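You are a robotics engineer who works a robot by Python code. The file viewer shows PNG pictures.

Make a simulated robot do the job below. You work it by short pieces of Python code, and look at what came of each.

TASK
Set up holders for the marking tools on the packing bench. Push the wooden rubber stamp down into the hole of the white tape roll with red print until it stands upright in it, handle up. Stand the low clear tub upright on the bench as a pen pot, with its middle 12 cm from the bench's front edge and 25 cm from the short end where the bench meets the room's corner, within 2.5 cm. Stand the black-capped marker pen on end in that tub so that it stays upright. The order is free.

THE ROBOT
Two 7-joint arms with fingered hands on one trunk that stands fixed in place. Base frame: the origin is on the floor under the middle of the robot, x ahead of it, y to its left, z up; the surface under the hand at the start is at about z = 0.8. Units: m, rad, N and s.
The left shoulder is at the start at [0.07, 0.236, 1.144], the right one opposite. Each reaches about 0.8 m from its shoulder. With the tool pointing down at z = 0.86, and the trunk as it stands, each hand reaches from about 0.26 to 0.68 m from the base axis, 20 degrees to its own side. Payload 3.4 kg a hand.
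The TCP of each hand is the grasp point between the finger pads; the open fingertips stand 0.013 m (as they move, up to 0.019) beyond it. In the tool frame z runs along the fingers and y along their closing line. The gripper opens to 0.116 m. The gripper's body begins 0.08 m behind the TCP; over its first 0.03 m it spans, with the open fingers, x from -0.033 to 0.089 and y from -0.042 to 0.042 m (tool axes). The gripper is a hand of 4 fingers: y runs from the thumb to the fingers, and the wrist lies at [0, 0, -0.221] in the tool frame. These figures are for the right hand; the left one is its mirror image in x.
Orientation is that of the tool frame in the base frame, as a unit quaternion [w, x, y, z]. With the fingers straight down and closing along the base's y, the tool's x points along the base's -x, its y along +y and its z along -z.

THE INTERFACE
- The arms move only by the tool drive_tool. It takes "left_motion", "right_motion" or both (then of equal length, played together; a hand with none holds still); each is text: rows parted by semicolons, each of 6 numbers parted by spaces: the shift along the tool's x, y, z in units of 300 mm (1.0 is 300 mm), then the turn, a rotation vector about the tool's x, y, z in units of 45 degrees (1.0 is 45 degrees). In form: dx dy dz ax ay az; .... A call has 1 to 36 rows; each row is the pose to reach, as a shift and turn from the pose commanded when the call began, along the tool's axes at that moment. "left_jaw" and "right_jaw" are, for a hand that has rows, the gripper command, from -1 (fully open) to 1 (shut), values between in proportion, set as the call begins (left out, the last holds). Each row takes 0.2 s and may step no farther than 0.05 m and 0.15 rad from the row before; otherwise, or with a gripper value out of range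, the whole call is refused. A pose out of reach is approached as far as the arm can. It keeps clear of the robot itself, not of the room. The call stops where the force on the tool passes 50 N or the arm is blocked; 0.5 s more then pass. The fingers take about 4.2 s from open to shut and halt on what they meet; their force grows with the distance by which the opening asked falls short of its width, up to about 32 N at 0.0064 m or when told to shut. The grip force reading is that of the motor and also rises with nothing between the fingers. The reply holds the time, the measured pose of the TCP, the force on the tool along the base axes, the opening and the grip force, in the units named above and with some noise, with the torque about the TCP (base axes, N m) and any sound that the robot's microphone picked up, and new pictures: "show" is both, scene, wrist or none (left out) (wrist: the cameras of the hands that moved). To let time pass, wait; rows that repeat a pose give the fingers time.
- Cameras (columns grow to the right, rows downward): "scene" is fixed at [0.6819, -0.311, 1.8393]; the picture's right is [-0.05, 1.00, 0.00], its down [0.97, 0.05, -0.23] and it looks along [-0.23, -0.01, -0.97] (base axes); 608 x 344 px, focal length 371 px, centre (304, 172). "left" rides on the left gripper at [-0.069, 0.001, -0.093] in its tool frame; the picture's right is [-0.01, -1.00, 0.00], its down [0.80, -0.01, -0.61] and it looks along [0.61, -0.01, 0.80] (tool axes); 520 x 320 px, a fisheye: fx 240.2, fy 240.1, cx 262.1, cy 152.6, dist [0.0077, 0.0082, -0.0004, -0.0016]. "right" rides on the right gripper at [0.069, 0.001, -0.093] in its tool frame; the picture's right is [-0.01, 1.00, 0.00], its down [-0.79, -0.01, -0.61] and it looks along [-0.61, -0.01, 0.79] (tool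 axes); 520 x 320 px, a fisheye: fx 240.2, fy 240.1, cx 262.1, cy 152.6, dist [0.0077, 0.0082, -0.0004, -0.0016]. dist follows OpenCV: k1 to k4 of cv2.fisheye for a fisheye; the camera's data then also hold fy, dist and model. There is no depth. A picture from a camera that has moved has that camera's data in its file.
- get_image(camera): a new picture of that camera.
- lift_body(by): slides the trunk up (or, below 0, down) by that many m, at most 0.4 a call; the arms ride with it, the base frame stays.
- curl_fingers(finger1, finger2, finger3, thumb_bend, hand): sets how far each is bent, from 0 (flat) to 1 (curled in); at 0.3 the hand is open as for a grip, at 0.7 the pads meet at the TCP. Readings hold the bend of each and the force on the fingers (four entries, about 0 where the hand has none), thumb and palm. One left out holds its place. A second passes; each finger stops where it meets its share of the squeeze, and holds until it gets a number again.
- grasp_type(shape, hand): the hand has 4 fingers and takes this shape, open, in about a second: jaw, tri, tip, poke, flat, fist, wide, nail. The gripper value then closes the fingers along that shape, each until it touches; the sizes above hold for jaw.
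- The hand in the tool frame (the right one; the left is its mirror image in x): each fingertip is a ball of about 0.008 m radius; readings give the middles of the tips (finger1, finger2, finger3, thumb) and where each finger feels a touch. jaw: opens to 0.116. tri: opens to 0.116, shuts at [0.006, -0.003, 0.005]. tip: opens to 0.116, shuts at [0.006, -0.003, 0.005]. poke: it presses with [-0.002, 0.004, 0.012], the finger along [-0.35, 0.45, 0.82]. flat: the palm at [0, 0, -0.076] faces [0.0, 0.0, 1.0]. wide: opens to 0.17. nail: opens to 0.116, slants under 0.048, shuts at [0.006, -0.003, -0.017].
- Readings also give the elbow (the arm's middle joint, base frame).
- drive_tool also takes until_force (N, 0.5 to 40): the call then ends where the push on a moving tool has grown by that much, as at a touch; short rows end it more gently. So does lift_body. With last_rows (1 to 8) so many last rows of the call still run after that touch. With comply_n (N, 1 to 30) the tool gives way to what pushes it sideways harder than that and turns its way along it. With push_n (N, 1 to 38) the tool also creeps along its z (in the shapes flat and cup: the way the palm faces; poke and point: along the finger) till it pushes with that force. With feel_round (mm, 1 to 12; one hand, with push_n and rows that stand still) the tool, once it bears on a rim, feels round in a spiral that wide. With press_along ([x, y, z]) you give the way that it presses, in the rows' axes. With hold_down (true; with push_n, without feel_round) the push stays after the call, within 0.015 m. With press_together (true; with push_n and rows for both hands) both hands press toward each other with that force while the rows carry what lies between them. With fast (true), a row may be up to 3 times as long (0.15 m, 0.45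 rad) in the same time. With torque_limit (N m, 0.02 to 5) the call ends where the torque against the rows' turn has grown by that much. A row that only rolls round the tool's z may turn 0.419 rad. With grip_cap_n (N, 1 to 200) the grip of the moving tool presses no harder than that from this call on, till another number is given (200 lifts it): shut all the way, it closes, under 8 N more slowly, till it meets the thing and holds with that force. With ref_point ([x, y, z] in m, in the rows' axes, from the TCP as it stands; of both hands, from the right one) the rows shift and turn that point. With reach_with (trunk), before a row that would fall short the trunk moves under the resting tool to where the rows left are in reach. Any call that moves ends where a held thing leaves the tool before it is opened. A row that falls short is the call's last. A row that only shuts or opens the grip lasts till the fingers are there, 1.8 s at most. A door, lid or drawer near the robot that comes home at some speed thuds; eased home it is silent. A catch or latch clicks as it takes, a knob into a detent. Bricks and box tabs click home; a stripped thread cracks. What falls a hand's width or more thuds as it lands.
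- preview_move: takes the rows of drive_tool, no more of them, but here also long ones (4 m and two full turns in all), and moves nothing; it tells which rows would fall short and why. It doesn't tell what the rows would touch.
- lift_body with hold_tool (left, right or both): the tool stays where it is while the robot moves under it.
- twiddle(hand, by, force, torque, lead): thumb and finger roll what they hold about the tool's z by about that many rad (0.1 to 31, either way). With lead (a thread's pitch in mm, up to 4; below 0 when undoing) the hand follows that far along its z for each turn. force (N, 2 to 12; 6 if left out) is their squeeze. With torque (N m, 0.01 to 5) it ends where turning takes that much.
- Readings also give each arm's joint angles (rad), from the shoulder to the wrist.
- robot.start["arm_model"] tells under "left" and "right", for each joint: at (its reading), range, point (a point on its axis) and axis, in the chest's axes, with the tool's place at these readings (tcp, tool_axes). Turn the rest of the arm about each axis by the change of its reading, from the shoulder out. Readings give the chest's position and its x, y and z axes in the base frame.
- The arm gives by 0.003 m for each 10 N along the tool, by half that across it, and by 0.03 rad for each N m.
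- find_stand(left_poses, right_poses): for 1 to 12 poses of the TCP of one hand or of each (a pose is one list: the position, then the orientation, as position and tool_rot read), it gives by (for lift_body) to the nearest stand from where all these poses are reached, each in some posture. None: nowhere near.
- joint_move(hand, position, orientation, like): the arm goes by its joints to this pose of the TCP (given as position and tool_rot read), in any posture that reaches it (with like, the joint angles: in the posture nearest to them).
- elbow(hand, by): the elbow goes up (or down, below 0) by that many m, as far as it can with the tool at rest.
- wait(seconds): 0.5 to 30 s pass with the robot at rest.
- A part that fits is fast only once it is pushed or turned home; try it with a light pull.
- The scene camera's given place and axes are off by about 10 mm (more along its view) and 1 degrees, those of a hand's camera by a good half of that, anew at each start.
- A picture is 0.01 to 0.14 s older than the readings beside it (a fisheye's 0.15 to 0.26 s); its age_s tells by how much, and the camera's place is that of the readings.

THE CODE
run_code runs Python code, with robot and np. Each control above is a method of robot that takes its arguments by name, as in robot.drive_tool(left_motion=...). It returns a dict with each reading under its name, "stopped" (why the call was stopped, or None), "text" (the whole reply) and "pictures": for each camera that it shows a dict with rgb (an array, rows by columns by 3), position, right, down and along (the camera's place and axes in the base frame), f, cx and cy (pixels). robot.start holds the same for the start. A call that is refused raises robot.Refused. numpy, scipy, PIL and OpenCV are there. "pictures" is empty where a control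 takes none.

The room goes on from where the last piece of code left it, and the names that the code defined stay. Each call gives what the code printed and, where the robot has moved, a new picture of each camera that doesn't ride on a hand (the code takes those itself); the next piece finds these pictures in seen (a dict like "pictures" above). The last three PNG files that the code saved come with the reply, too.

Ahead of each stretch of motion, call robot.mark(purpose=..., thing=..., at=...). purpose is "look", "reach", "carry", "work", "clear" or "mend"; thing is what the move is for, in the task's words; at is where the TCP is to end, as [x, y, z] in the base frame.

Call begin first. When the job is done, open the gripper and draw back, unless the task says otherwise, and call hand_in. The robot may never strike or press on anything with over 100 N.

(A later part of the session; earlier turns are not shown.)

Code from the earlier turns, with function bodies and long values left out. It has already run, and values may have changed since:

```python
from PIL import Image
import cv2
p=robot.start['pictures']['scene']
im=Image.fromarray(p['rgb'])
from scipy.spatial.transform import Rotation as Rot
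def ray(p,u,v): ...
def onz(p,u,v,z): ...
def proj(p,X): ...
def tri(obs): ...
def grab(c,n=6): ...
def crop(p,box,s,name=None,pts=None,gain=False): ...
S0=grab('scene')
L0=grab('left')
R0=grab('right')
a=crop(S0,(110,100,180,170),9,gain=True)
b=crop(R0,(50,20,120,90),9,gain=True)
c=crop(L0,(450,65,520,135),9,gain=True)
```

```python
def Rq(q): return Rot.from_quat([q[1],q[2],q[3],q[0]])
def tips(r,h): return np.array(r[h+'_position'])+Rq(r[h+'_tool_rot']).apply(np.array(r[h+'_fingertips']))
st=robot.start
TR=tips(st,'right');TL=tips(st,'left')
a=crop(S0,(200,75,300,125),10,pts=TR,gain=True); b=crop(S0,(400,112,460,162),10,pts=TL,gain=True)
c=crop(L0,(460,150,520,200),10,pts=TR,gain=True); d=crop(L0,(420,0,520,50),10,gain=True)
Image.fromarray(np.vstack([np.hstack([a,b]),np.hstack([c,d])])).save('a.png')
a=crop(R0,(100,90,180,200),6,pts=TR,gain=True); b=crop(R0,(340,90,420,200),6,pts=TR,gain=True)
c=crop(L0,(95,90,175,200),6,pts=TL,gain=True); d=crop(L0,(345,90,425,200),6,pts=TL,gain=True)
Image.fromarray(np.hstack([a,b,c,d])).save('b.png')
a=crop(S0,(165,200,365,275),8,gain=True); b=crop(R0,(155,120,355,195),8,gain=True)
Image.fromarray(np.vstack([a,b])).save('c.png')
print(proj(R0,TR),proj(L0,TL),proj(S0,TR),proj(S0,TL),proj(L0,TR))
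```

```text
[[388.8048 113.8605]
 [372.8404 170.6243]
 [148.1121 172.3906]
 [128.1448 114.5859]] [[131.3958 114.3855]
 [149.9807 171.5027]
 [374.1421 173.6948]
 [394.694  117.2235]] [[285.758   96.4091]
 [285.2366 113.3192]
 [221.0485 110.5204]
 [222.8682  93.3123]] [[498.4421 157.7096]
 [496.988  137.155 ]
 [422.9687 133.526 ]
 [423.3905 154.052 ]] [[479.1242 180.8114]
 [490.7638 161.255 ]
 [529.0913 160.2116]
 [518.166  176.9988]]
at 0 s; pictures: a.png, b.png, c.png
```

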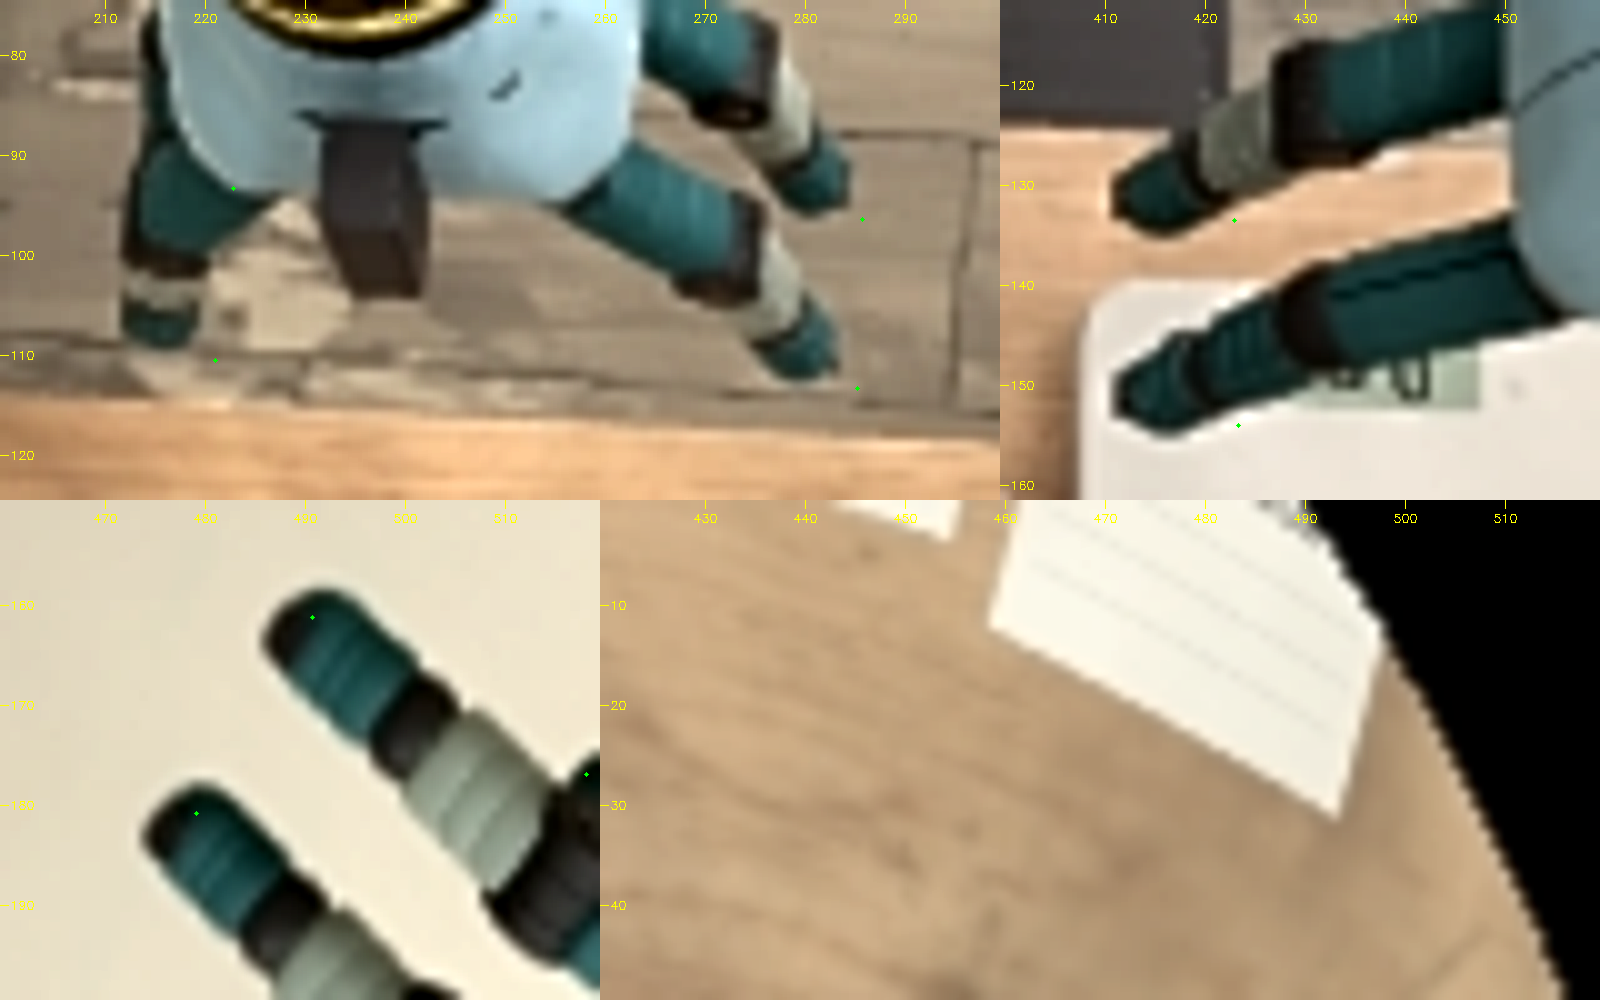

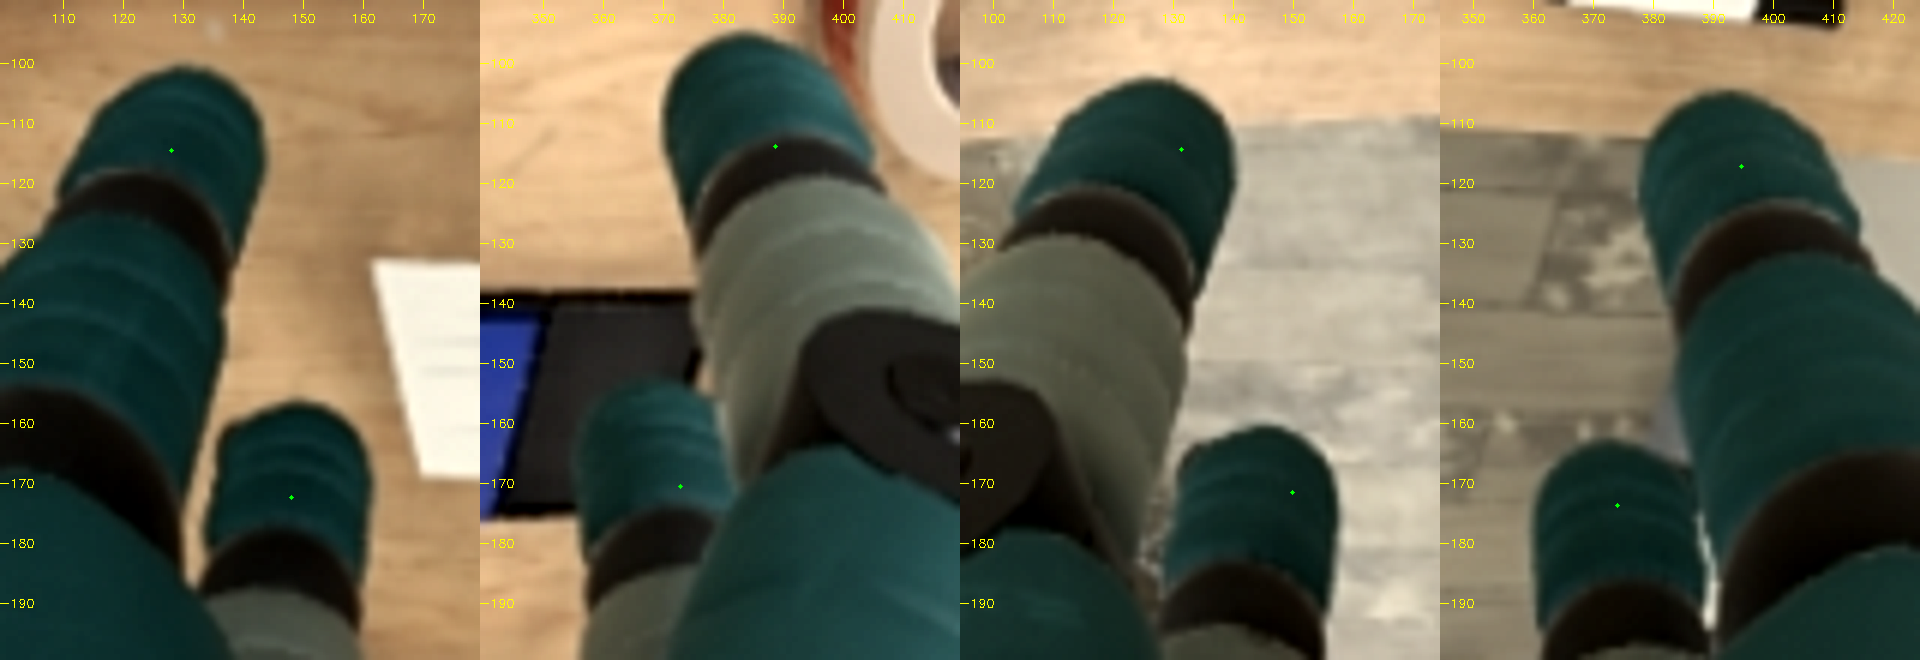

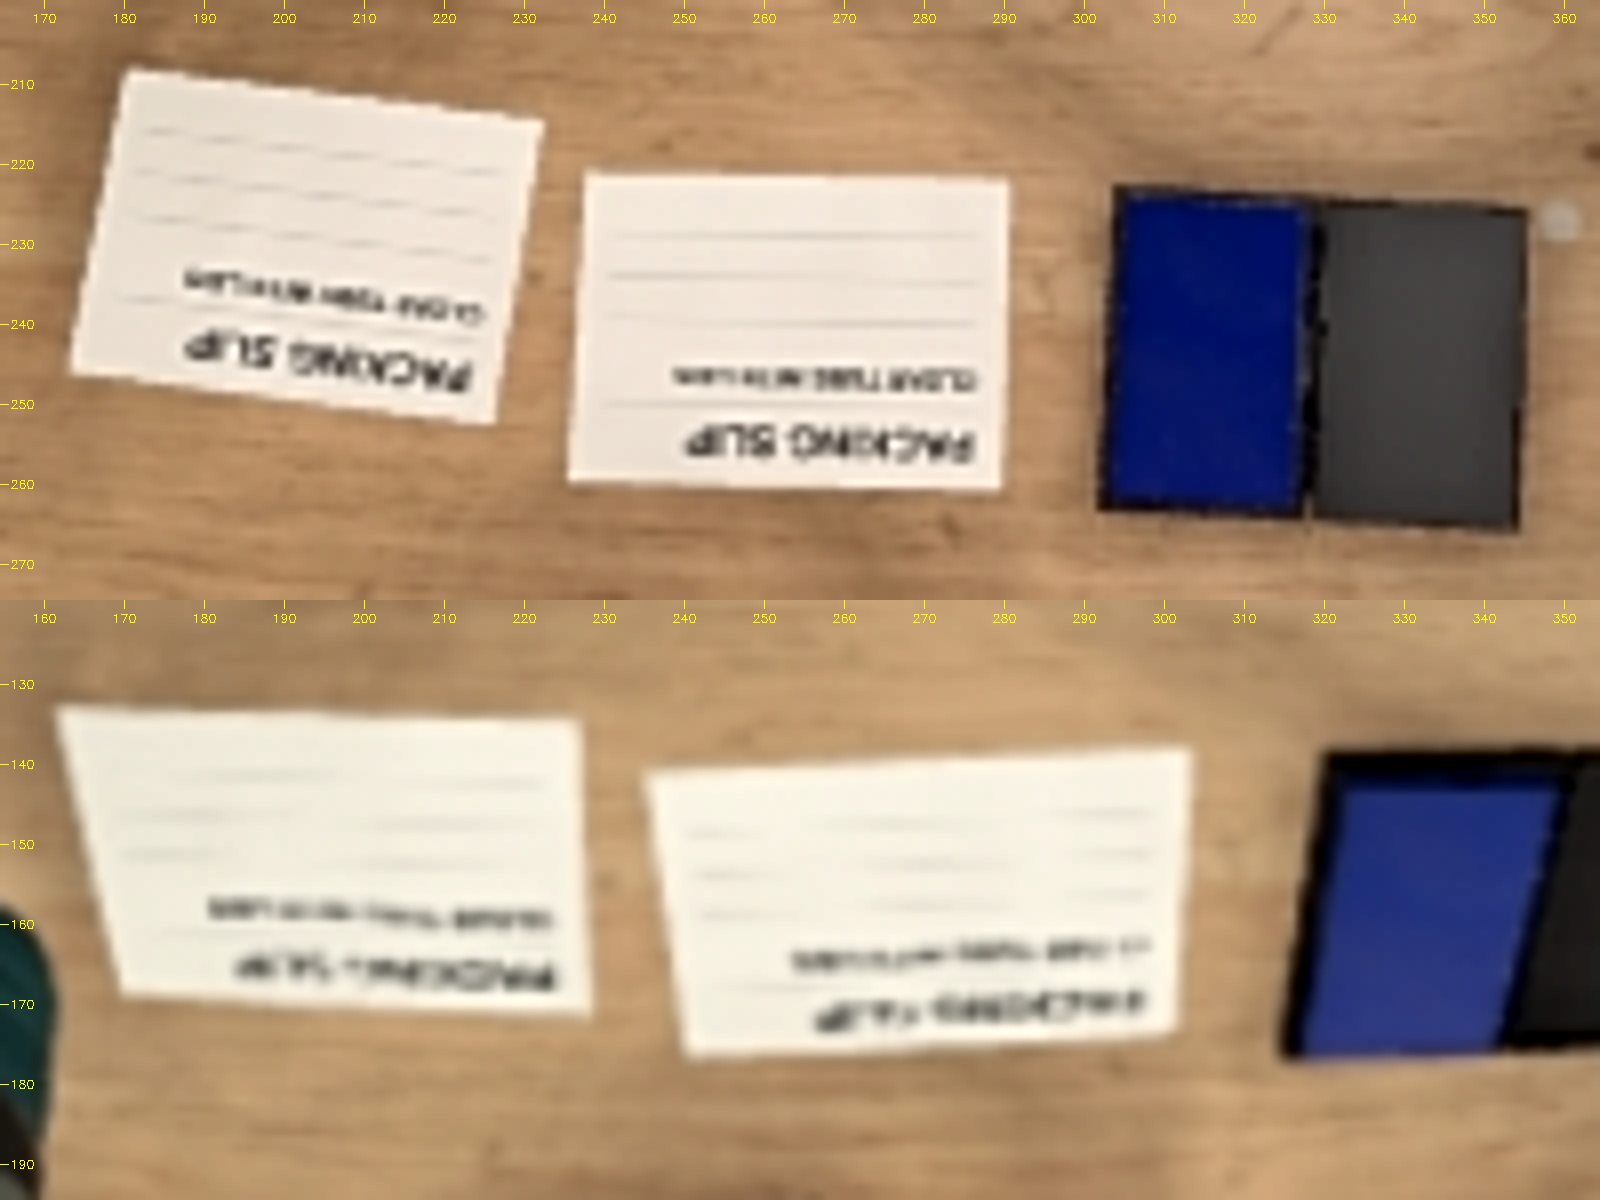

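```python
from scipy.optimize import least_squares
CAL={'scene':np.zeros(6),'left':np.zeros(6),'right':np.zeros(6)}
def cor(p,c):
    if isinstance(c,str): c=CAL[c]
    M=np.c_[p['right'],p['down'],p['along']]
    U,_,Vt=np.linalg.svd(M); M=U@Vt
    q=dict(p); q['position']=p['position']+M@c[:3]
    M2=M@Rot.from_rotvec(c[3:]).as_matrix()
    q['right'],q['down'],q['along']=M2.T
    return q
VIEWS={'S':(S0,'scene'),'R':(R0,'right'),'L':(L0,'left')}
# name: (on table?, obs)
PTS={
'corner':(0,dict(S=(126.0,110.4),R=(57.7,26.0),L=(497.6,124.6))),
'sp1':(0,dict(S=(163,135.1),R=(106.3,45.7),L=(486.5,102.7))),
'sp2':(0,dict(S=(242.2,127.7),R=(217.5,9),L=(431.5,104.7))),
'sp3':(0,dict(S=(225.2,179),R=(206.7,92),L=(457.6,52.5))),
'sp4':(0,dict(S=(396.3,156.1),R=(442,57.8),L=(262.3,67))),
'sp5':(0,dict(S=(304.2,177.7),R=(324.1,83.1))),
'p1':(0.0005,dict(S=(180.3,207.9),R=(161.2,132.5),L=(493.4,31.6))),
'p2':(0.0005,dict(S=(232.5,214.5),R=(227.2,134.5),L=(458.2,12.2))),
'p3':(0.0005,dict(S=(226.3,252.6),R=(228.6,171.8))),
'p4':(0.0005,dict(S=(173,246),R=(169.6,168.9))),
'p5':(0.0005,dict(S=(237.6,220.8),R=(234.9,140.9),L=(454.4,3.7))),
'p6':(0.0005,dict(S=(290.7,221.8),R=(303.6,137.7))),
'p7':(0.0005,dict(S=(289.6,260.8),R=(301.7,173.5))),
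'p8':(0.0005,dict(S=(235.4,259.7),R=(240.2,176.7))),
'capend':(None,dict(S=(272.5,139.4),R=(273.5,26.5))),
'capw':(None,dict(S=(287.6,140.2),R=(300.7,26.6),L=(397.3,89.6))),
'plugw':(None,dict(S=(316.4,141.3),R=(347.8,29.6),L=(366.6,86.3))),
'rim':(None,dict(S=(239,146.5),R=(220.5,59),L=(452.3,88.7))),
'hole':(None,dict(S=(382.5,174.2),R=(429.7,92.7),L=(289.5,41.7))),
'knob':(None,dict(S=(234.3,295),R=(248,217.4))),
}
KNOWN=[('S',TR[0],(281,92.7),1),('S',TR[1],(279.7,109.2),1),('S',TR[2],(215.3,105.8),1),('S',TL[2],(414.8,131.2),1.2),('S',TL[3],(415.2,150.8),1.2),
('L',TR[0],(478.5,182.5),1),('L',TR[1],(490.3,163),1),
('R',TR[0],(384.5,109.5),3),('R',TR[1],(368.5,166),3),('R',TR[2],(148.5,169),3),('R',TR[3],(129.5,115),3),
('L',TL[0],(126,117),3),('L',TL[1],(144.5,173),3),('L',TL[2],(372.5,175.5),3),('L',TL[3],(392.5,119),3)]
ZPRIOR=[0.8,0.02]
def bundle():
    global ZT,P
    names=list(PTS)
    X0=[tri([(VIEWS[k][0],*uv) for k,uv in PTS[n][1].items()])[0] for n in names]
    def un(x):
        return {'scene':x[:6],'left':x[6:12],'right':x[12:18]},x[18],x[19:].reshape(-1,3)
    def f(x):
        c,zt,X=un(x); r=[]
        V={k:cor(p,c[n]) for k,(p,n) in VIEWS.items()}
        r+=list(c['scene']/np.array([.008,.008,.014,.012,.012,.012]))
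        for h in['left','right']: r+=list(c[h]/np.array([.004,.004,.006,.007,.007,.007]))
        r.append((zt-ZPRIOR[0])/ZPRIOR[1])
        for n,Xi in zip(names,X):
            t,o=PTS[n]
            if t is not None: r.append((Xi[2]-zt-t)/.0003)
            for k,uv in o.items(): r+=list((proj(V[k],Xi)[0]-uv)/(.4 if t is not None else .8))
        for k,Xi,uv,s in KNOWN: r+=list((proj(V[k],Xi)[0]-uv)/s)
        return np.array(r)
    s=least_squares(f,np.r_[np.zeros(18),.8,np.ravel(X0)],x_scale=.001,loss='soft_l1',f_scale=2)
    c,ZT,X=un(s.x); CAL.update(c); P=dict(zip(names,X))
    sd=np.sqrt(np.diag(np.linalg.inv(s.jac.T@s.jac)))
    print('rms',np.sqrt(np.mean(s.fun**2)),'ZT',ZT,sd[18]); print(CAL)
    for n,e in zip(names,sd[19:].reshape(-1,3)): print(n,P[n],e)
bundle()
S,R,L=cor(S0,'scene'),cor(R0,'right'),cor(L0,'left')
print('front edge',[onz(S,*uv,ZT) for uv in[(126,110.4),(179,112.7),(260,117),(334,120.5),(405,124.2)]])
print('side edge',[onz(S,*uv,ZT) for uv in[(116.5,168),(88,340)]])
print('rim',[onz(R,*uv,P['rim'][2]) for uv in[(187.6,58),(253.4,59),(220,27.6),(222,90.6)]])
print('bottom',[onz(R,*uv,ZT) for uv in[(199.5,49),(253.4,51),(226,24),(226,76)]])
print('hole',[onz(L,*uv,P['hole'][2]) for uv in[(269.4,42),(309.6,41),(289.5,22.2),(289.5,61.2),(256.3,42),(322.2,41)]])
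print('stamp',[onz(S,*uv,ZT+.02) for uv in[(224.5,291),(247.5,284.5),(250.3,296),(227.3,302.3)]])
print('stampR',[onz(R,*uv,ZT) for uv in[(236.3,198.6),(257.3,194.4)]],[onz(R,*uv,ZT+.02) for uv in[(240,209.6),(261.5,204.5)]])
print('knob',[onz(S,*uv,P['knob'][2]) for uv in[(234.3,288.5),(234.3,301.5)]],[onz(R,*uv,P['knob'][2]) for uv in[(241.6,217.4),(254.5,217.4)]])
print('marker',[onz(R,*uv,ZT+.009) for uv in[(273.5,26.5),(351,29.8),(285,21.5),(285,31.4),(325,22.8),(325,33.3)]])
```

```text
rms 0.40018904979764874 ZT 0.79799014916971 0.0022430084295657856
{'scene': array([ 0.0114,  0.0014, -0.0055, -0.0087,  0.0017, -0.0076]), 'left': array([ 0.0031, -0.0015,  0.0011, -0.0043, -0.0043, -0.0069]), 'right': array([ 0.0005,  0.0016, -0.0035, -0.0052,  0.0026,  0.0075])}
corner [ 0.2915 -0.8523  0.798 ] [0.0021 0.0037 0.0023]
sp1 [ 0.3625 -0.7315  0.798 ] [0.0017 0.0028 0.0023]
sp2 [ 0.3267 -0.4997  0.798 ] [0.0015 0.0016 0.0023]
sp3 [ 0.4836 -0.5343  0.798 ] [0.0014 0.0018 0.0023]
sp4 [ 0.3871 -0.0426  0.798 ] [0.0018 0.0015 0.0023]
sp5 [ 0.4677 -0.3077  0.798 ] [0.0015 0.0013 0.0023]
p1 [ 0.5733 -0.6529  0.7985] [0.0017 0.0024 0.0023]
p2 [ 0.5838 -0.5031  0.7985] [0.0015 0.0018 0.0023]
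p3 [ 0.6899 -0.5102  0.7985] [0.002  0.0019 0.0023]
p4 [ 0.6801 -0.6593  0.7985] [0.0021 0.0025 0.0023]
p5 [ 0.6008 -0.4871  0.7984] [0.0016 0.0017 0.0023]
p6 [ 0.595  -0.3384  0.7985] [0.0016 0.0014 0.0023]
p7 [ 0.701  -0.3338  0.7985] [0.002  0.0017 0.0023]
p8 [ 0.7071 -0.4834  0.7985] [0.002  0.0019 0.0023]
capend [ 0.3605 -0.4062  0.8093] [0.0017 0.0016 0.0063]
capw [ 0.3604 -0.3617  0.8133] [0.0017 0.0015 0.0035]
plugw [ 0.3598 -0.2786  0.8132] [0.0017 0.0015 0.0033]
rim [ 0.4024 -0.4907  0.8612] [0.0015 0.0018 0.0031]
hole [ 0.4541 -0.0925  0.8447] [0.0017 0.0016 0.0031]
knob [ 0.7927 -0.467   0.8583] [0.0028 0.0023 0.004 ]
front edge [array([ 0.2915, -0.8526,  0.798 ]), array([ 0.2897, -0.6932,  0.798 ]), array([ 0.2894, -0.45  ,  0.798 ]), array([ 0.2877, -0.2286,  0.798 ]), array([ 0.2872, -0.0168,  0.798 ])]
side edge [array([ 0.4691, -0.8515,  0.798 ]), array([ 0.9328, -0.849 ,  0.798 ])]
rim [array([ 0.3963, -0.5426,  0.8612]), array([ 0.4043, -0.4395,  0.8612]), array([ 0.3524, -0.4873,  0.8612]), array([ 0.4561, -0.4925,  0.8612])]
bottom [array([ 0.3971, -0.5381,  0.798 ]), array([ 0.4064, -0.4412,  0.798 ]), array([ 0.3549, -0.4869,  0.798 ]), array([ 0.4528, -0.4936,  0.798 ])]
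hole [array([ 0.4521, -0.0551,  0.8447]), array([ 0.4578, -0.1308,  0.8447]), array([ 0.4919, -0.0909,  0.8447]), array([ 0.4149, -0.0949,  0.8447]), array([ 0.4517, -0.0306,  0.8447]), array([ 0.4598, -0.1551,  0.8447])]
stamp [array([ 0.7885, -0.5008,  0.818 ]), array([ 0.7687, -0.4415,  0.818 ]), array([ 0.7973, -0.4316,  0.818 ]), array([ 0.8164, -0.4905,  0.818 ])]
stampR [array([ 0.7886, -0.5003,  0.798 ]), array([ 0.7724, -0.4435,  0.798 ])] [array([ 0.811 , -0.4909,  0.818 ]), array([ 0.7902, -0.4328,  0.818 ])]
knob [array([ 0.7769, -0.4686,  0.8583]), array([ 0.8083, -0.4655,  0.8583])] [array([ 0.7926, -0.4832,  0.8583]), array([ 0.7928, -0.4507,  0.8583])]
marker [array([ 0.3608, -0.4061,  0.807 ]), array([ 0.3594, -0.2698,  0.807 ]), array([ 0.3519, -0.3868,  0.807 ]), array([ 0.3693, -0.3866,  0.807 ]), array([ 0.351 , -0.3182,  0.807 ]), array([ 0.3698, -0.3169,  0.807 ])]
at 0 s; pictures: none, as the robot has not moved
```

```python
def ori(head,tilt):
    # tool z tilted from straight down by tilt toward heading; camera side (tool x) forward/up
    h,t=np.radians([head,tilt]); f=np.array([np.cos(h),np.sin(h),0]); u=np.array([0,0,1.])
    z=f*np.sin(t)-u*np.cos(t); x=f*np.cos(t)+u*np.sin(t)
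    return Rot.from_matrix(np.c_[x,np.cross(z,x),z])
def qw(R): q=R.as_quat(); return [float(q[3]),float(q[0]),float(q[1]),float(q[2])]
def pose(p,R): return [float(v) for v in p]+qw(R)
last=robot.start
def cur(h='right'): return np.array(last[h+'_position']),Rq(last[h+'_tool_rot'])
from scipy.spatial.transform import Slerp
from scipy.ndimage import gaussian_filter1d
def path(wps,step=.035,astep=.12,smooth=.6,ease=True,start=None):
    p0,R0_=start or cur()
    ps=[p0]+[np.array(w[0],float) for w in wps]; Rs=[R0_]+[w[1] for w in wps]
    t=[0]
    for i in range(len(wps)):
        s=wps[i][2] if len(wps[i])>2 else step
        t.append(t[-1]+max(np.linalg.norm(ps[i+1]-ps[i])/s,(Rs[i].inv()*Rs[i+1]).magnitude()/astep,1e-3))
    T=t[-1]; N=600; tt=np.linspace(0,T,N)
    Pp=np.array([np.interp(tt,t,[p[k] for p in ps]) for k in range(3)]).T
    Q=Slerp(t,Rot.concatenate(Rs))(np.clip(tt,0,T)).as_quat()
    for i in range(1,N):
        if Q[i]@Q[i-1]<0: Q[i]*=-1
    A=np.c_[Pp,Q]
    if len(wps)>1 and smooth:
        E=np.vstack([2*A[0]-A[:0:-1],A,2*A[-1]-A[-2::-1]])
        A=gaussian_filter1d(E,smooth/T*N,axis=0)[N-1:2*N-1]
    if ease:
        n=int(np.ceil(T))+2; w=np.ones(n); w[0]=w[-1]=.33
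        if n>3: w[1]=w[-2]=.7
    else: n=int(np.ceil(T)); w=np.ones(n)
    s=np.cumsum(w)/w.sum()*T
    B=np.array([np.interp(s,tt,A[:,k]) for k in range(7)]).T
    return [(b[:3],Rot.from_quat(b[3:])) for b in B]
def rows(pl,start=None):
    p0,R0_=start or cur()
    return '; '.join(' '.join('%.5f'%v for v in np.r_[R0_.inv().apply(p-p0)/.3,(R0_.inv()*R).as_rotvec()/(np.pi/4)]) for p,R in pl)
def rep(r,h='right'):
    print('t',r['time_s'],'stopped',r['stopped'])
    for k in ['position','tool_rot','force','ft_torque','opening','grasp_force','finger forces','joint angles','elbow']: print('  ',k,r.get(h+'_'+k))
    print('   chest',r.get('chest position'))
    for k in r:
        if k not in robot.start: print('  +',k,r[k])
def drive(pl,jaw=None,**kw):
    global last
    if jaw is not None: kw['right_jaw']=jaw
    r=robot.drive_tool(right_motion=rows(pl) if not isinstance(pl,str) else pl,**kw); last=r; rep(r); return r
def still(n): return '; '.join(['0 0 0 0 0 0']*n)
def jw(o): return float(np.clip(1-2*o/.116,-1,1))
K=P['knob']
for t in [50,53,55,58,60,65,70]:
    Rr=ori(-17.7,t); print(t,robot.find_stand(right_poses=[pose(K-Rr.apply([0,0,.005]),Rr)])['text'])
for h in [20,45,60,90]:
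    print('hole',h,robot.find_stand(right_poses=[pose([.454,-.093,.86],ori(h,57))])['text'])
for h in [0,-20,-45,-70,-90]:
    print('pen',h,robot.find_stand(right_poses=[pose([.41,-.602,.905],ori(h,90)),pose([.41,-.602,1.0],ori(h,90))])['text'])
print('wall',onz(S,190,112,0),onz(S,200,10,0))
print('bottle',onz(R,273,212,ZT),onz(R,308,209,ZT),onz(S,256,325,ZT+.12),onz(S,278,308,ZT+.05),onz(S,300,322,ZT+.12))
pl=path([([.403,-.4905,.93],ori(-90,0))]); print(len(pl),robot.preview_move(right_motion=rows(pl))['text'])
```

```text
50 by: None
53 by: None
55 by: None
58 by: None
60 by: None
65 by: None
70 by: -0.2
hole 20 by: 0.0
hole 45 by: 0.0
hole 60 by: 0.0
hole 90 by: 0.0
pen 0 by: 0.0
pen -20 by: 0.0
pen -45 by: 0.0
pen -70 by: 0.0
pen -90 by: 0.0
wall [-0.0183 -0.936   0.    ] [-0.6302 -0.9551  0.    ]
bottle [ 0.8485 -0.4009  0.798 ] [ 0.8399 -0.3008  0.798 ] [ 0.85   -0.3997  0.918 ] [ 0.819  -0.3548  0.848 ] [ 0.8377 -0.2972  0.918 ]
16 every row is in reach
right fingertips at the last pose, as now bent (base frame): [[0.335, -0.508, 0.926], [0.335, -0.47, 0.926], [0.467, -0.47, 0.926], [0.467, -0.508, 0.926]]
at 0 s; pictures: scene
```

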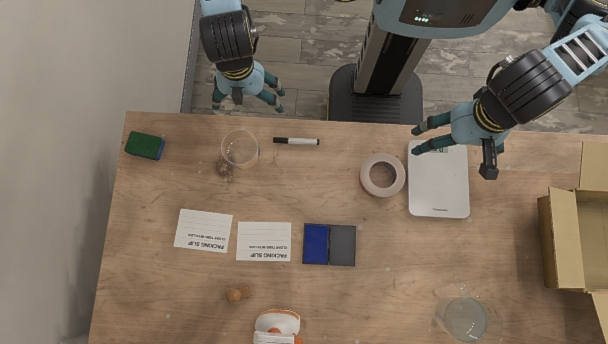

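```python
print('chest led',tri([(S,422,19),(L,264,252)]))
print('screen lower corners',tri([(S,399,23),(L,289,242)]),tri([(S,470,27),(L,194,240)]))
for t in [65,68,72]:
  for drop in [.12,.16,.19]:
    Rr=ori(-17.7,t); G=K+Rr.apply([.019,0,-.004])+[0,0,drop]
    pl=path([(G-Rr.apply([0,0,.05]),Rr),(G+Rr.apply([0,0,.006]),Rr)],astep=.135)
    r=robot.preview_move(right_motion=rows(pl)); print(t,drop,len(pl),r['text'][:400])
print(r.keys())
```

```text
chest led (array([ 0.1294, -0.0511,  1.0753]), [0.0, 0.0])
screen lower corners (array([ 0.1273, -0.0999,  1.0519]), [0.0009, 0.0009]) (array([0.1237, 0.0826, 1.049 ]), [0.0088, 0.0088])
65 0.12 25 right hand would fall short: row 24, 25 (row 24: joint 1, 2 at its end (1 is at the shoulder); short by 0.022 m and 0.0 rad; another posture of the arm reaches the last pose; with reach_with the robot looks for a place from which the rows are in reach)
right fingertips at the last pose, as now bent (base frame): [[0.792, -0.536, 1.011], [0.777, -0.531, 0.977], [0.817, -0.405, 0.977], [0.832, -0.41
65 0.16 25 right hand would fall short: row 24, 25 (row 24: joint 1, 2 at its end (1 is at the shoulder); short by 0.009 m and 0.0 rad; another posture of the arm reaches the last pose; with reach_with the robot looks for a place from which the rows are in reach)
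right fingertips at the last pose, as now bent (base frame): [[0.792, -0.536, 1.051], [0.777, -0.531, 1.017], [0.817, -0.405, 1.017], [0.832, -0.41
65 0.19 25 right hand would fall short: row 25 (row 25: joint 1, 2 at its end (1 is at the shoulder); short by 0.014 m and 0.0 rad; another posture of the arm reaches the last pose; with reach_with the robot looks for a place from which the rows are in reach)
right fingertips at the last pose, as now bent (base frame): [[0.792, -0.536, 1.081], [0.777, -0.531, 1.047], [0.817, -0.405, 1.047], [0.832, -0.41, 1.
68 0.12 25 right hand would fall short: row 24, 25 (row 24: joint 1, 2 at its end (1 is at the shoulder); short by 0.021 m and 0.0 rad; another posture of the arm reaches the last pose; with reach_with the robot looks for a place from which the rows are in reach)
right fingertips at the last pose, as now bent (base frame): [[0.79, -0.535, 1.013], [0.777, -0.531, 0.977], [0.817, -0.405, 0.977], [0.831, -0.41,
68 0.16 25 right hand would fall short: row 24, 25 (row 24: joint 1, 2 at its end (1 is at the shoulder); short by 0.006 m and 0.0 rad; another posture of the arm reaches the last pose; with reach_with the robot looks for a place from which the rows are in reach)
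right fingertips at the last pose, as now bent (base frame): [[0.79, -0.535, 1.053], [0.777, -0.531, 1.017], [0.817, -0.405, 1.017], [0.83, -0.41, 
68 0.19 25 right hand would fall short: row 25 (row 25: joint 1, 2 at its end (1 is at the shoulder); short by 0.01 m and 0.0 rad; another posture of the arm reaches the last pose; with reach_with the robot looks for a place from which the rows are in reach)
right fingertips at the last pose, as now bent (base frame): [[0.79, -0.535, 1.083], [0.777, -0.531, 1.047], [0.817, -0.405, 1.047], [0.83, -0.41, 1.082
72 0.12 26 right hand would fall short: row 25, 26 (row 25: joint 1, 2, 5 at its end (1 is at the shoulder); short by 0.022 m and 0.0 rad; another posture of the arm reaches the last pose; with reach_with the robot looks for a place from which the rows are in reach)
right fingertips at the last pose, as now bent (base frame): [[0.788, -0.535, 1.014], [0.777, -0.531, 0.978], [0.817, -0.405, 0.978], [0.828, -0
72 0.16 26 right hand would fall short: row 25, 26 (row 25: joint 1, 2 at its end (1 is at the shoulder); short by 0.005 m and 0.0 rad; another posture of the arm reaches the last pose; with reach_with the robot looks for a place from which the rows are in reach)
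right fingertips at the last pose, as now bent (base frame): [[0.788, -0.535, 1.054], [0.777, -0.531, 1.018], [0.817, -0.405, 1.018], [0.828, -0.40
72 0.19 26 right hand would fall short: row 26 (row 26: joint 1, 2 at its end (1 is at the shoulder); short by 0.007 m and 0.0 rad; another posture of the arm reaches the last pose; with reach_with the robot looks for a place from which the rows are in reach)
right fingertips at the last pose, as now bent (base frame): [[0.788, -0.535, 1.084], [0.777, -0.531, 1.048], [0.817, -0.405, 1.048], [0.828, -0.409, 1
dict_keys(['stopped', 'text', 'right hand would fall short', 'right fingertips at the last pose, as now bent (base frame)', 'pictures'])
at 0 s; pictures: scene
```

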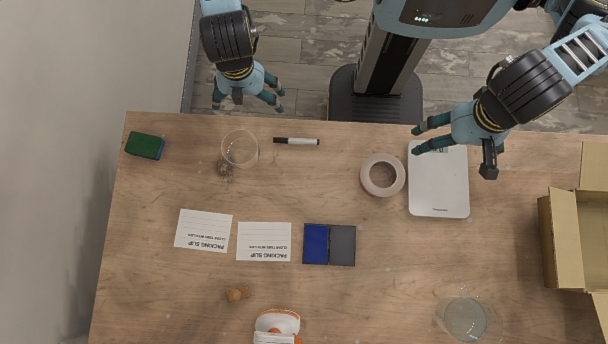

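```python
AM=robot.start['arm_model']['right']
RNG=np.array(AM['range'])
def fk(q,chest=None):
    c=np.array(last['chest position']) if chest is None else np.array(chest); C=np.array(last['chest axes']).T
    Rm=np.eye(3); t=np.zeros(3); pts=[]
    for i in range(7):
        p=np.array(AM['point'][i]); a=np.array(AM['axis'][i]); a=a/np.linalg.norm(a)
        pts.append(Rm@p+t)
        Ri=Rot.from_rotvec(a*(q[i]-AM['at'][i])).as_matrix()
        t=Rm@(p-Ri@p)+t; Rm=Rm@Ri
    return c+C@(Rm@np.array(AM['tcp'])+t),Rot.from_matrix(C@Rm@np.array(AM['tool_axes']).T),c+np.array(pts)@C.T
def ik(p,R_,q0,w=.002,chest=None):
    def f(q):
        a,b,_=fk(q,chest); return np.r_[a-p,.3*(b.inv()*R_).as_rotvec(),w*(q-q0)]
    s=least_squares(f,np.clip(q0,RNG[:,0]+.02,RNG[:,1]-.02),bounds=(RNG[:,0],RNG[:,1]))
    return s.x,np.linalg.norm(s.fun[:6])
q0=np.array(last['right_joint angles']); print(fk(q0)[0],cur()[0],fk(q0)[2])
for t in [65,70,75]:
  for drop in [.15,.18,.2]:
    Rr=ori(-17.7,t); G=K+Rr.apply([.019,0,-.004])+[0,0,drop]
    q,e=ik(G,Rr,np.array([1.3,.5,0,.4,0,0,0]),w=.0005); print(t,drop,q,e,np.linalg.norm(G-Rr.apply([0,0,.221])-fk(q)[2][1]))
Rr=ori(-17.7,70); G=K+Rr.apply([.019,0,-.004])+[0,0,.19]
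for q3 in [-1.2,-.6,0,.6,1.2]:
  for q5 in [-1.2,1.2]:
    q,e=ik(G-Rr.apply([0,0,.05]),Rr,np.array([1.2,.7,q3,.9,q5,.4,0]),w=.001); print(q3,q5,q,round(e,4),fk(q)[2][3])
```

```text
[ 0.3703 -0.4276  1.1309] [ 0.3749 -0.4301  1.1289] [[ 0.0691 -0.1692  1.1444]
 [ 0.0691 -0.2361  1.1444]
 [ 0.0641 -0.3093  1.1811]
 [ 0.0796 -0.4778  1.2752]
 [ 0.1749 -0.4784  1.3095]
 [ 0.3703 -0.4273  1.3523]
 [ 0.3703 -0.4274  1.2973]]
65 0.15 [ 1.2039  0.1462  0.5095  0.6721 -0.248  -0.6968  1.3694] 3.3874309208074218e-06 0.5641067104017022
65 0.18 [ 1.2495  0.158   0.471   0.6788 -0.2467 -0.7541  1.3915] 3.276847984534864e-06 0.5636381659173214
65 0.2 [ 1.286   0.1695  0.4415  0.6703 -0.2436 -0.7867  1.4079] 3.220742877589599e-06 0.5642123916129821
70 0.15 [ 1.1537  0.0684  0.6499  0.7787 -0.2521 -0.6185  1.2332] 3.4267843306848135e-06 0.5560976197412021
70 0.18 [ 1.1907  0.0809  0.6039  0.7956 -0.261  -0.6807  1.2725] 3.3048067632858653e-06 0.5546767356337532
70 0.2 [ 1.2202  0.093   0.5717  0.796  -0.2643 -0.7179  1.298 ] 3.242959008925038e-06 0.5546296185577123
75 0.15 [ 1.1265  0.0035  0.7681  0.8452 -0.1924 -0.5281  1.062 ] 3.4605676258235385e-06 0.5503071931176514
75 0.18 [ 1.158   0.0125  0.7215  0.8711 -0.225  -0.5913  1.123 ] 3.347346494899581e-06 0.547874539038976
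75 0.2 [ 1.1826  0.023   0.6884  0.8785 -0.2412 -0.6304  1.1609] 3.287039319393592e-06 0.5471612647455384
-1.2 -1.2 [ 1.5646  0.9473 -1.5081  1.2107 -2.5193  0.6899 -0.5574] 0.0 [ 0.2521 -0.4414  1.1451]
-1.2 1.2 [ 1.0244  0.7097 -0.5056  1.2103  0.3505 -0.8769  2.0941] 0.0 [ 0.2672 -0.4038  1.0533]
-0.6 -1.2 [ 1.3572  0.918  -1.1701  1.2107 -2.5896  0.7538 -0.7024] 0.0 [ 0.2544 -0.4373  1.1157]
-0.6 1.2 [ 0.9297  0.4407 -0.0714  1.2102  0.1441 -0.9397  1.7812] 0.0 [ 0.2852 -0.3509  1.0188]
0 -1.2 [ 1.1921  0.8542 -0.8771  1.2107 -2.6649  0.8084 -0.8395] 0.0 [ 0.2583 -0.4279  1.0889]
0 1.2 [ 1.6173  0.3181 -0.5445  0.0349  0.5156 -0.4963  1.5878] 0.0674 [ 0.3322 -0.3075  1.1812]
0.6 -1.2 [ 1.4496 -0.3116  1.3225  1.2101 -0.56   -0.7474  0.6867] 0.0 [ 0.3369 -0.1787  1.1189]
0.6 1.2 [ 1.0925 -0.083   0.6731  1.2105  2.8623  0.9048 -1.9838] 0.0 [ 0.3227 -0.2312  1.0382]
1.2 -1.2 [ 1.7148 -0.3205  1.7485  1.2102 -0.688  -0.6126  0.3911] 0.0 [ 0.3356 -0.1767  1.1779]
1.2 1.2 [ 1.0926 -0.083   0.6732  1.2105  2.8623  0.9048 -1.9839] 0.0 [ 0.3227 -0.2312  1.0382]
at 0 s; pictures: none, as the robot has not moved
```

```python
Rs=ori(-17.7,68); DROP=.18
G=K+Rs.apply([.019,0,-.004]); PRE=G-Rs.apply([0,0,.05])+[0,0,DROP]
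q1,e=ik(PRE,Rs,np.array([1.35,.92,-1.15,1.2,-2.5,.75,-.7]),w=.001); print(PRE,q1,e)
for s in np.linspace(0,1,11):
    a,b,pts=fk(q0+(q1-q0)*s); print(round(s,1),a,b.apply([0,0,1]),pts[3])
# continue: grasp, hole, tub
q=q1
seq=[(G+[0,0,DROP],Rs),([.454,-.093,1.0],ori(45,68)),([.454,-.093,.88],ori(45,68)),([.42,-.13,.95],ori(45,68)),([.403,-.49,.93],ori(-30,0)),([.41,-.6,.85],ori(-30,0)),([.36,-.375,.82],ori(-90,0)),([.36,-.375,.95],ori(-90,0)),([.41,-.6,1.0],ori(-20,90)),([.41,-.6,.905],ori(-20,90))]
s0=(PRE,Rs)
for w in seq:
    for p_,R_ in path([w],start=s0): q,e=ik(p_,R_,q,w=.003)
    s0=(np.array(w[0]),w[1]); print(np.array(w[0]),q,round(e,4),fk(q)[2][3])
print('bottle top',tri([(S,274,331),(R,298,283)]))
```

```text
[ 0.7517 -0.454   1.0762] [ 1.3631  0.9035 -1.1762  1.1816 -2.5468  0.7637 -0.7387] 3.3787660298058417e-07
0.0 [ 0.3703 -0.4276  1.1309] [-0.0001 -0.0011 -1.    ] [ 0.0796 -0.4778  1.2752]
0.1 [ 0.3968 -0.4756  1.1136] [ 0.1491  0.0054 -0.9888] [ 0.0722 -0.4921  1.2448]
0.2 [ 0.423  -0.5181  1.0908] [ 0.2706 -0.0129 -0.9626] [ 0.0722 -0.5023  1.2134]
0.3 [ 0.4513 -0.5516  1.0645] [ 0.3665 -0.0482 -0.9292] [ 0.0798 -0.5082  1.1829]
0.4 [ 0.4837 -0.5738  1.038 ] [ 0.4434 -0.0939 -0.8914] [ 0.0945 -0.5097  1.1551]
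0.5 [ 0.5213 -0.5837  1.0154] [ 0.51   -0.1451 -0.8479] [ 0.1154 -0.5069  1.1318]
0.6 [ 0.5643 -0.5812  1.0009] [ 0.5748 -0.1973 -0.7941] [ 0.141  -0.4999  1.1143]
0.7 [ 0.6115 -0.5665  0.9982] [ 0.6444 -0.2451 -0.7243] [ 0.1698 -0.4888  1.1036]
0.8 [ 0.6607 -0.5401  1.0095] [ 0.7215 -0.2813 -0.6327] [ 0.2    -0.4739  1.1004]
0.9 [ 0.7087 -0.5025  1.0358] [ 0.8037 -0.2967 -0.5158] [ 0.2298 -0.4557  1.1047]
1.0 [ 0.7517 -0.454   1.0762] [ 0.8833 -0.2819 -0.3746] [ 0.2574 -0.4345  1.116 ]
[ 0.7959 -0.4681  1.0574] [ 1.4122  0.6846 -1.1917  0.7559 -2.4552  0.5871 -0.9232] 0.0 [ 0.2967 -0.3884  1.1188]
[ 0.454 -0.093  1.   ] [ 1.0425  1.3463 -1.286   2.464  -2.5586  0.4532 -0.7628] 0.0 [ 0.149  -0.4966  1.1071]
[ 0.454 -0.093  0.88 ] [ 0.2777  1.1316 -0.8749  2.2544 -2.8623  0.3213 -0.9147] 0.0 [ 0.1241 -0.4743  1.0184]
[ 0.42 -0.13  0.95] [-0.0254  1.4946 -0.4576  2.5028 -2.8623  0.2623 -0.6573] 0.0002 [ 0.094  -0.5079  1.1103]
[ 0.403 -0.49   0.93 ] [-0.6294  2.5656 -0.6281  1.5453 -2.8623 -0.8386  1.0754] 0.0844 [ 0.2175 -0.3992  1.3088]
[ 0.41 -0.6   0.85] [-0.971   2.5602 -0.5981  1.2351 -2.8623 -0.8588  1.1226] 0.0 [ 0.2638 -0.3998  1.2489]
[ 0.36  -0.375  0.82 ] [-0.6605  2.5656 -0.4261  2.1415 -2.8623 -0.1242  2.1719] 0.0631 [ 0.2265 -0.395   1.3044]
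[ 0.36  -0.375  0.95 ] [-0.3044  2.5656 -0.6269  2.1905 -2.8623 -0.33    2.0795] 0.1305 [ 0.1573 -0.3992  1.3476]
[ 0.41 -0.6   1.  ] [ 2.2584  2.5241 -2.2527  2.0539 -2.8623  0.0809 -0.8668] 0.0 [-0.0818 -0.4127  0.9971]
[ 0.41  -0.6    0.905] [ 2.3636  2.5615 -2.494   1.8326 -2.3556 -0.1601 -1.518 ] 0.0 [-0.0685 -0.4005  0.9722]
bottle top (array([ 0.8417, -0.3509,  1.0187]), [0.0005, 0.0005])
at 0 s; pictures: none, as the robot has not moved
```

```python
robot.mark(purpose='reach',thing='wooden rubber stamp',at=[float(v) for v in G])
try:
    last=robot.joint_move(hand='right',position=[float(v) for v in PRE],orientation=qw(Rs),like=[float(v) for v in q1]); rep(last)
    R1=grab('right'); S1=grab('scene'); r1=last
    crop(R1,(0,0,520,320),3,'a.png')
except robot.Refused as e: print(e)
```

```text
t 3.5 stopped None
   position [0.7509, -0.4536, 1.0748]
   tool_rot [0.086, 0.819, -0.128, 0.553]
   force [0.4, -1.3, 0.3]
   ft_torque [0.0, 0.01, -0.01]
   opening 0.1161
   grasp_force 0.0
   finger forces [0.1, 0.0, 0.0, 0.0, 0.0, 0.0]
   joint angles [1.339, 0.916, -1.138, 1.218, -2.567, 0.785, -0.737]
   elbow [0.2512, -0.4365, 1.1141]
   chest [0.0027, -0.0027, 1.1439]
at 3 s; pictures: scene, a.png
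```

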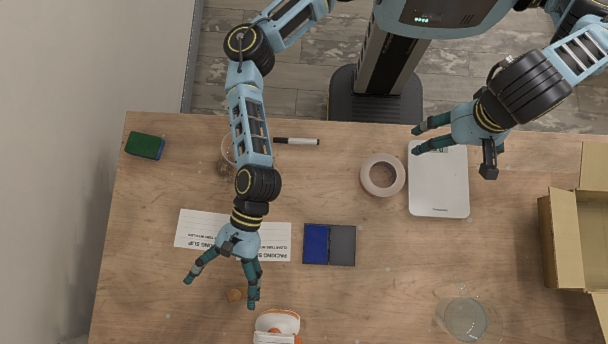

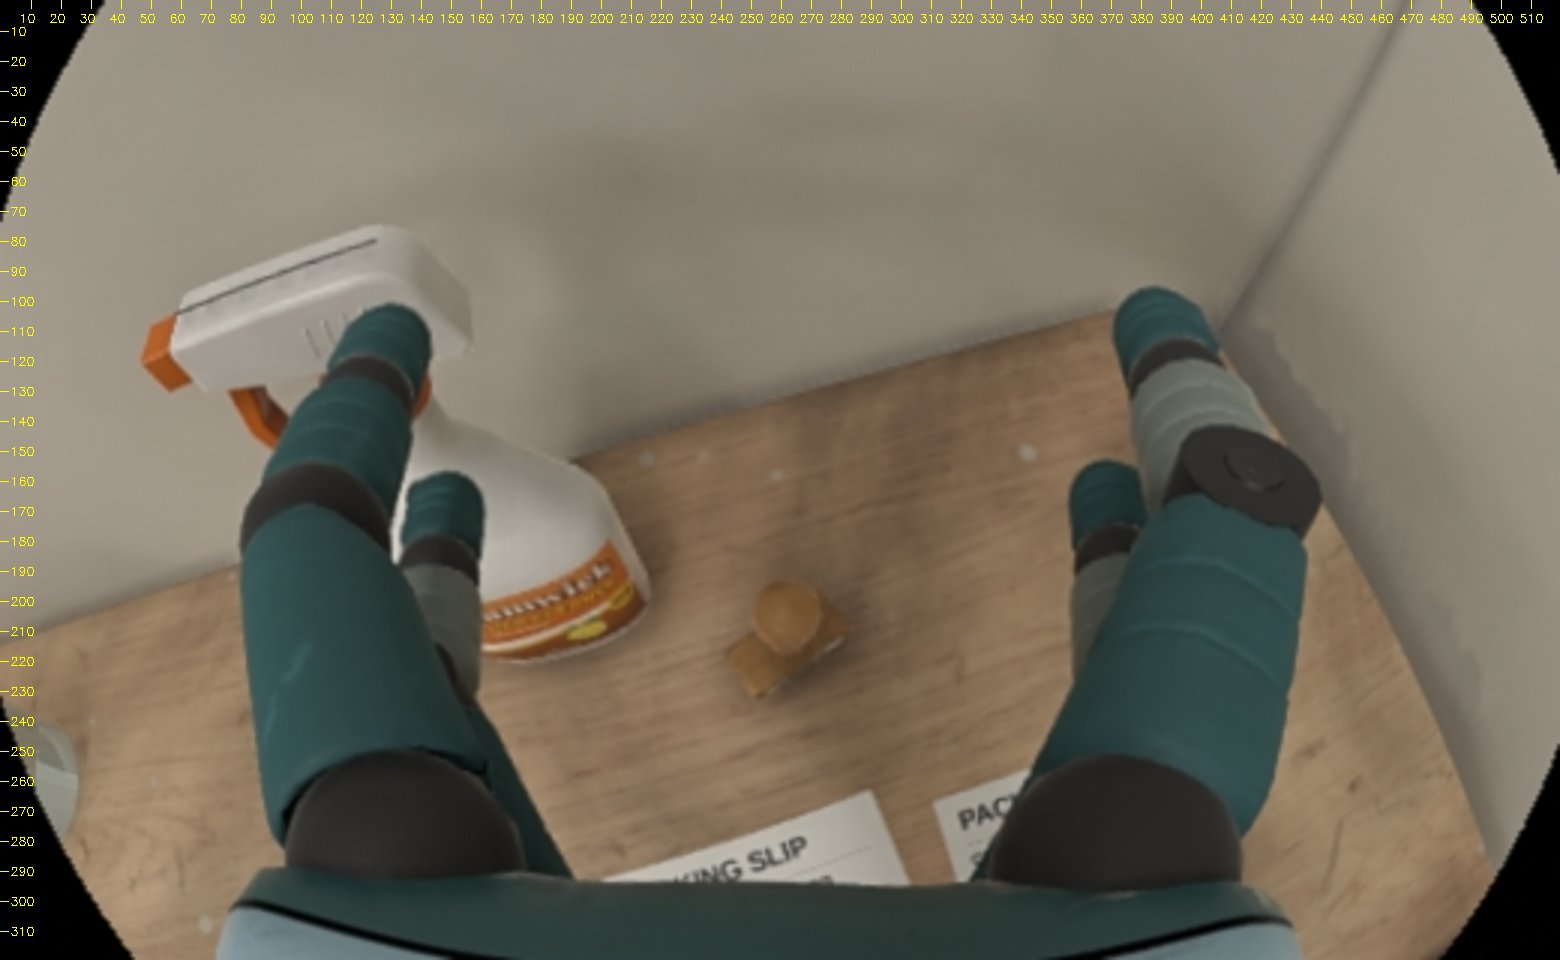

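```python
Rc=cor(R1,'right')
a=crop(Rc,(150,140,360,290),8,'a.png',pts=np.array([P['knob'],P['p3'],P['p8'],onz(S,167.6,315.7,ZT)]),gain=True)
b=crop(cor(S1,'scene'),(160,255,310,344),10,'b.png',pts=tips(r1,'right'),gain=True)
print(tips(r1,'right'))
print('bottle foot',[onz(Rc,*uv,ZT) for uv in[(162,219),(180,220),(200,214),(216,200)]])
```

```text
[[ 0.7418 -0.5191  1.0902]
 [ 0.7279 -0.5158  1.0554]
 [ 0.7681 -0.3897  1.0553]
 [ 0.7825 -0.3941  1.0908]]
bottle foot [array([ 0.8328, -0.2995,  0.798 ]), array([ 0.8227, -0.3313,  0.798 ]), array([ 0.8236, -0.3675,  0.798 ]), array([ 0.8398, -0.3997,  0.798 ])]
at 3 s; pictures: a.png, b.png
```

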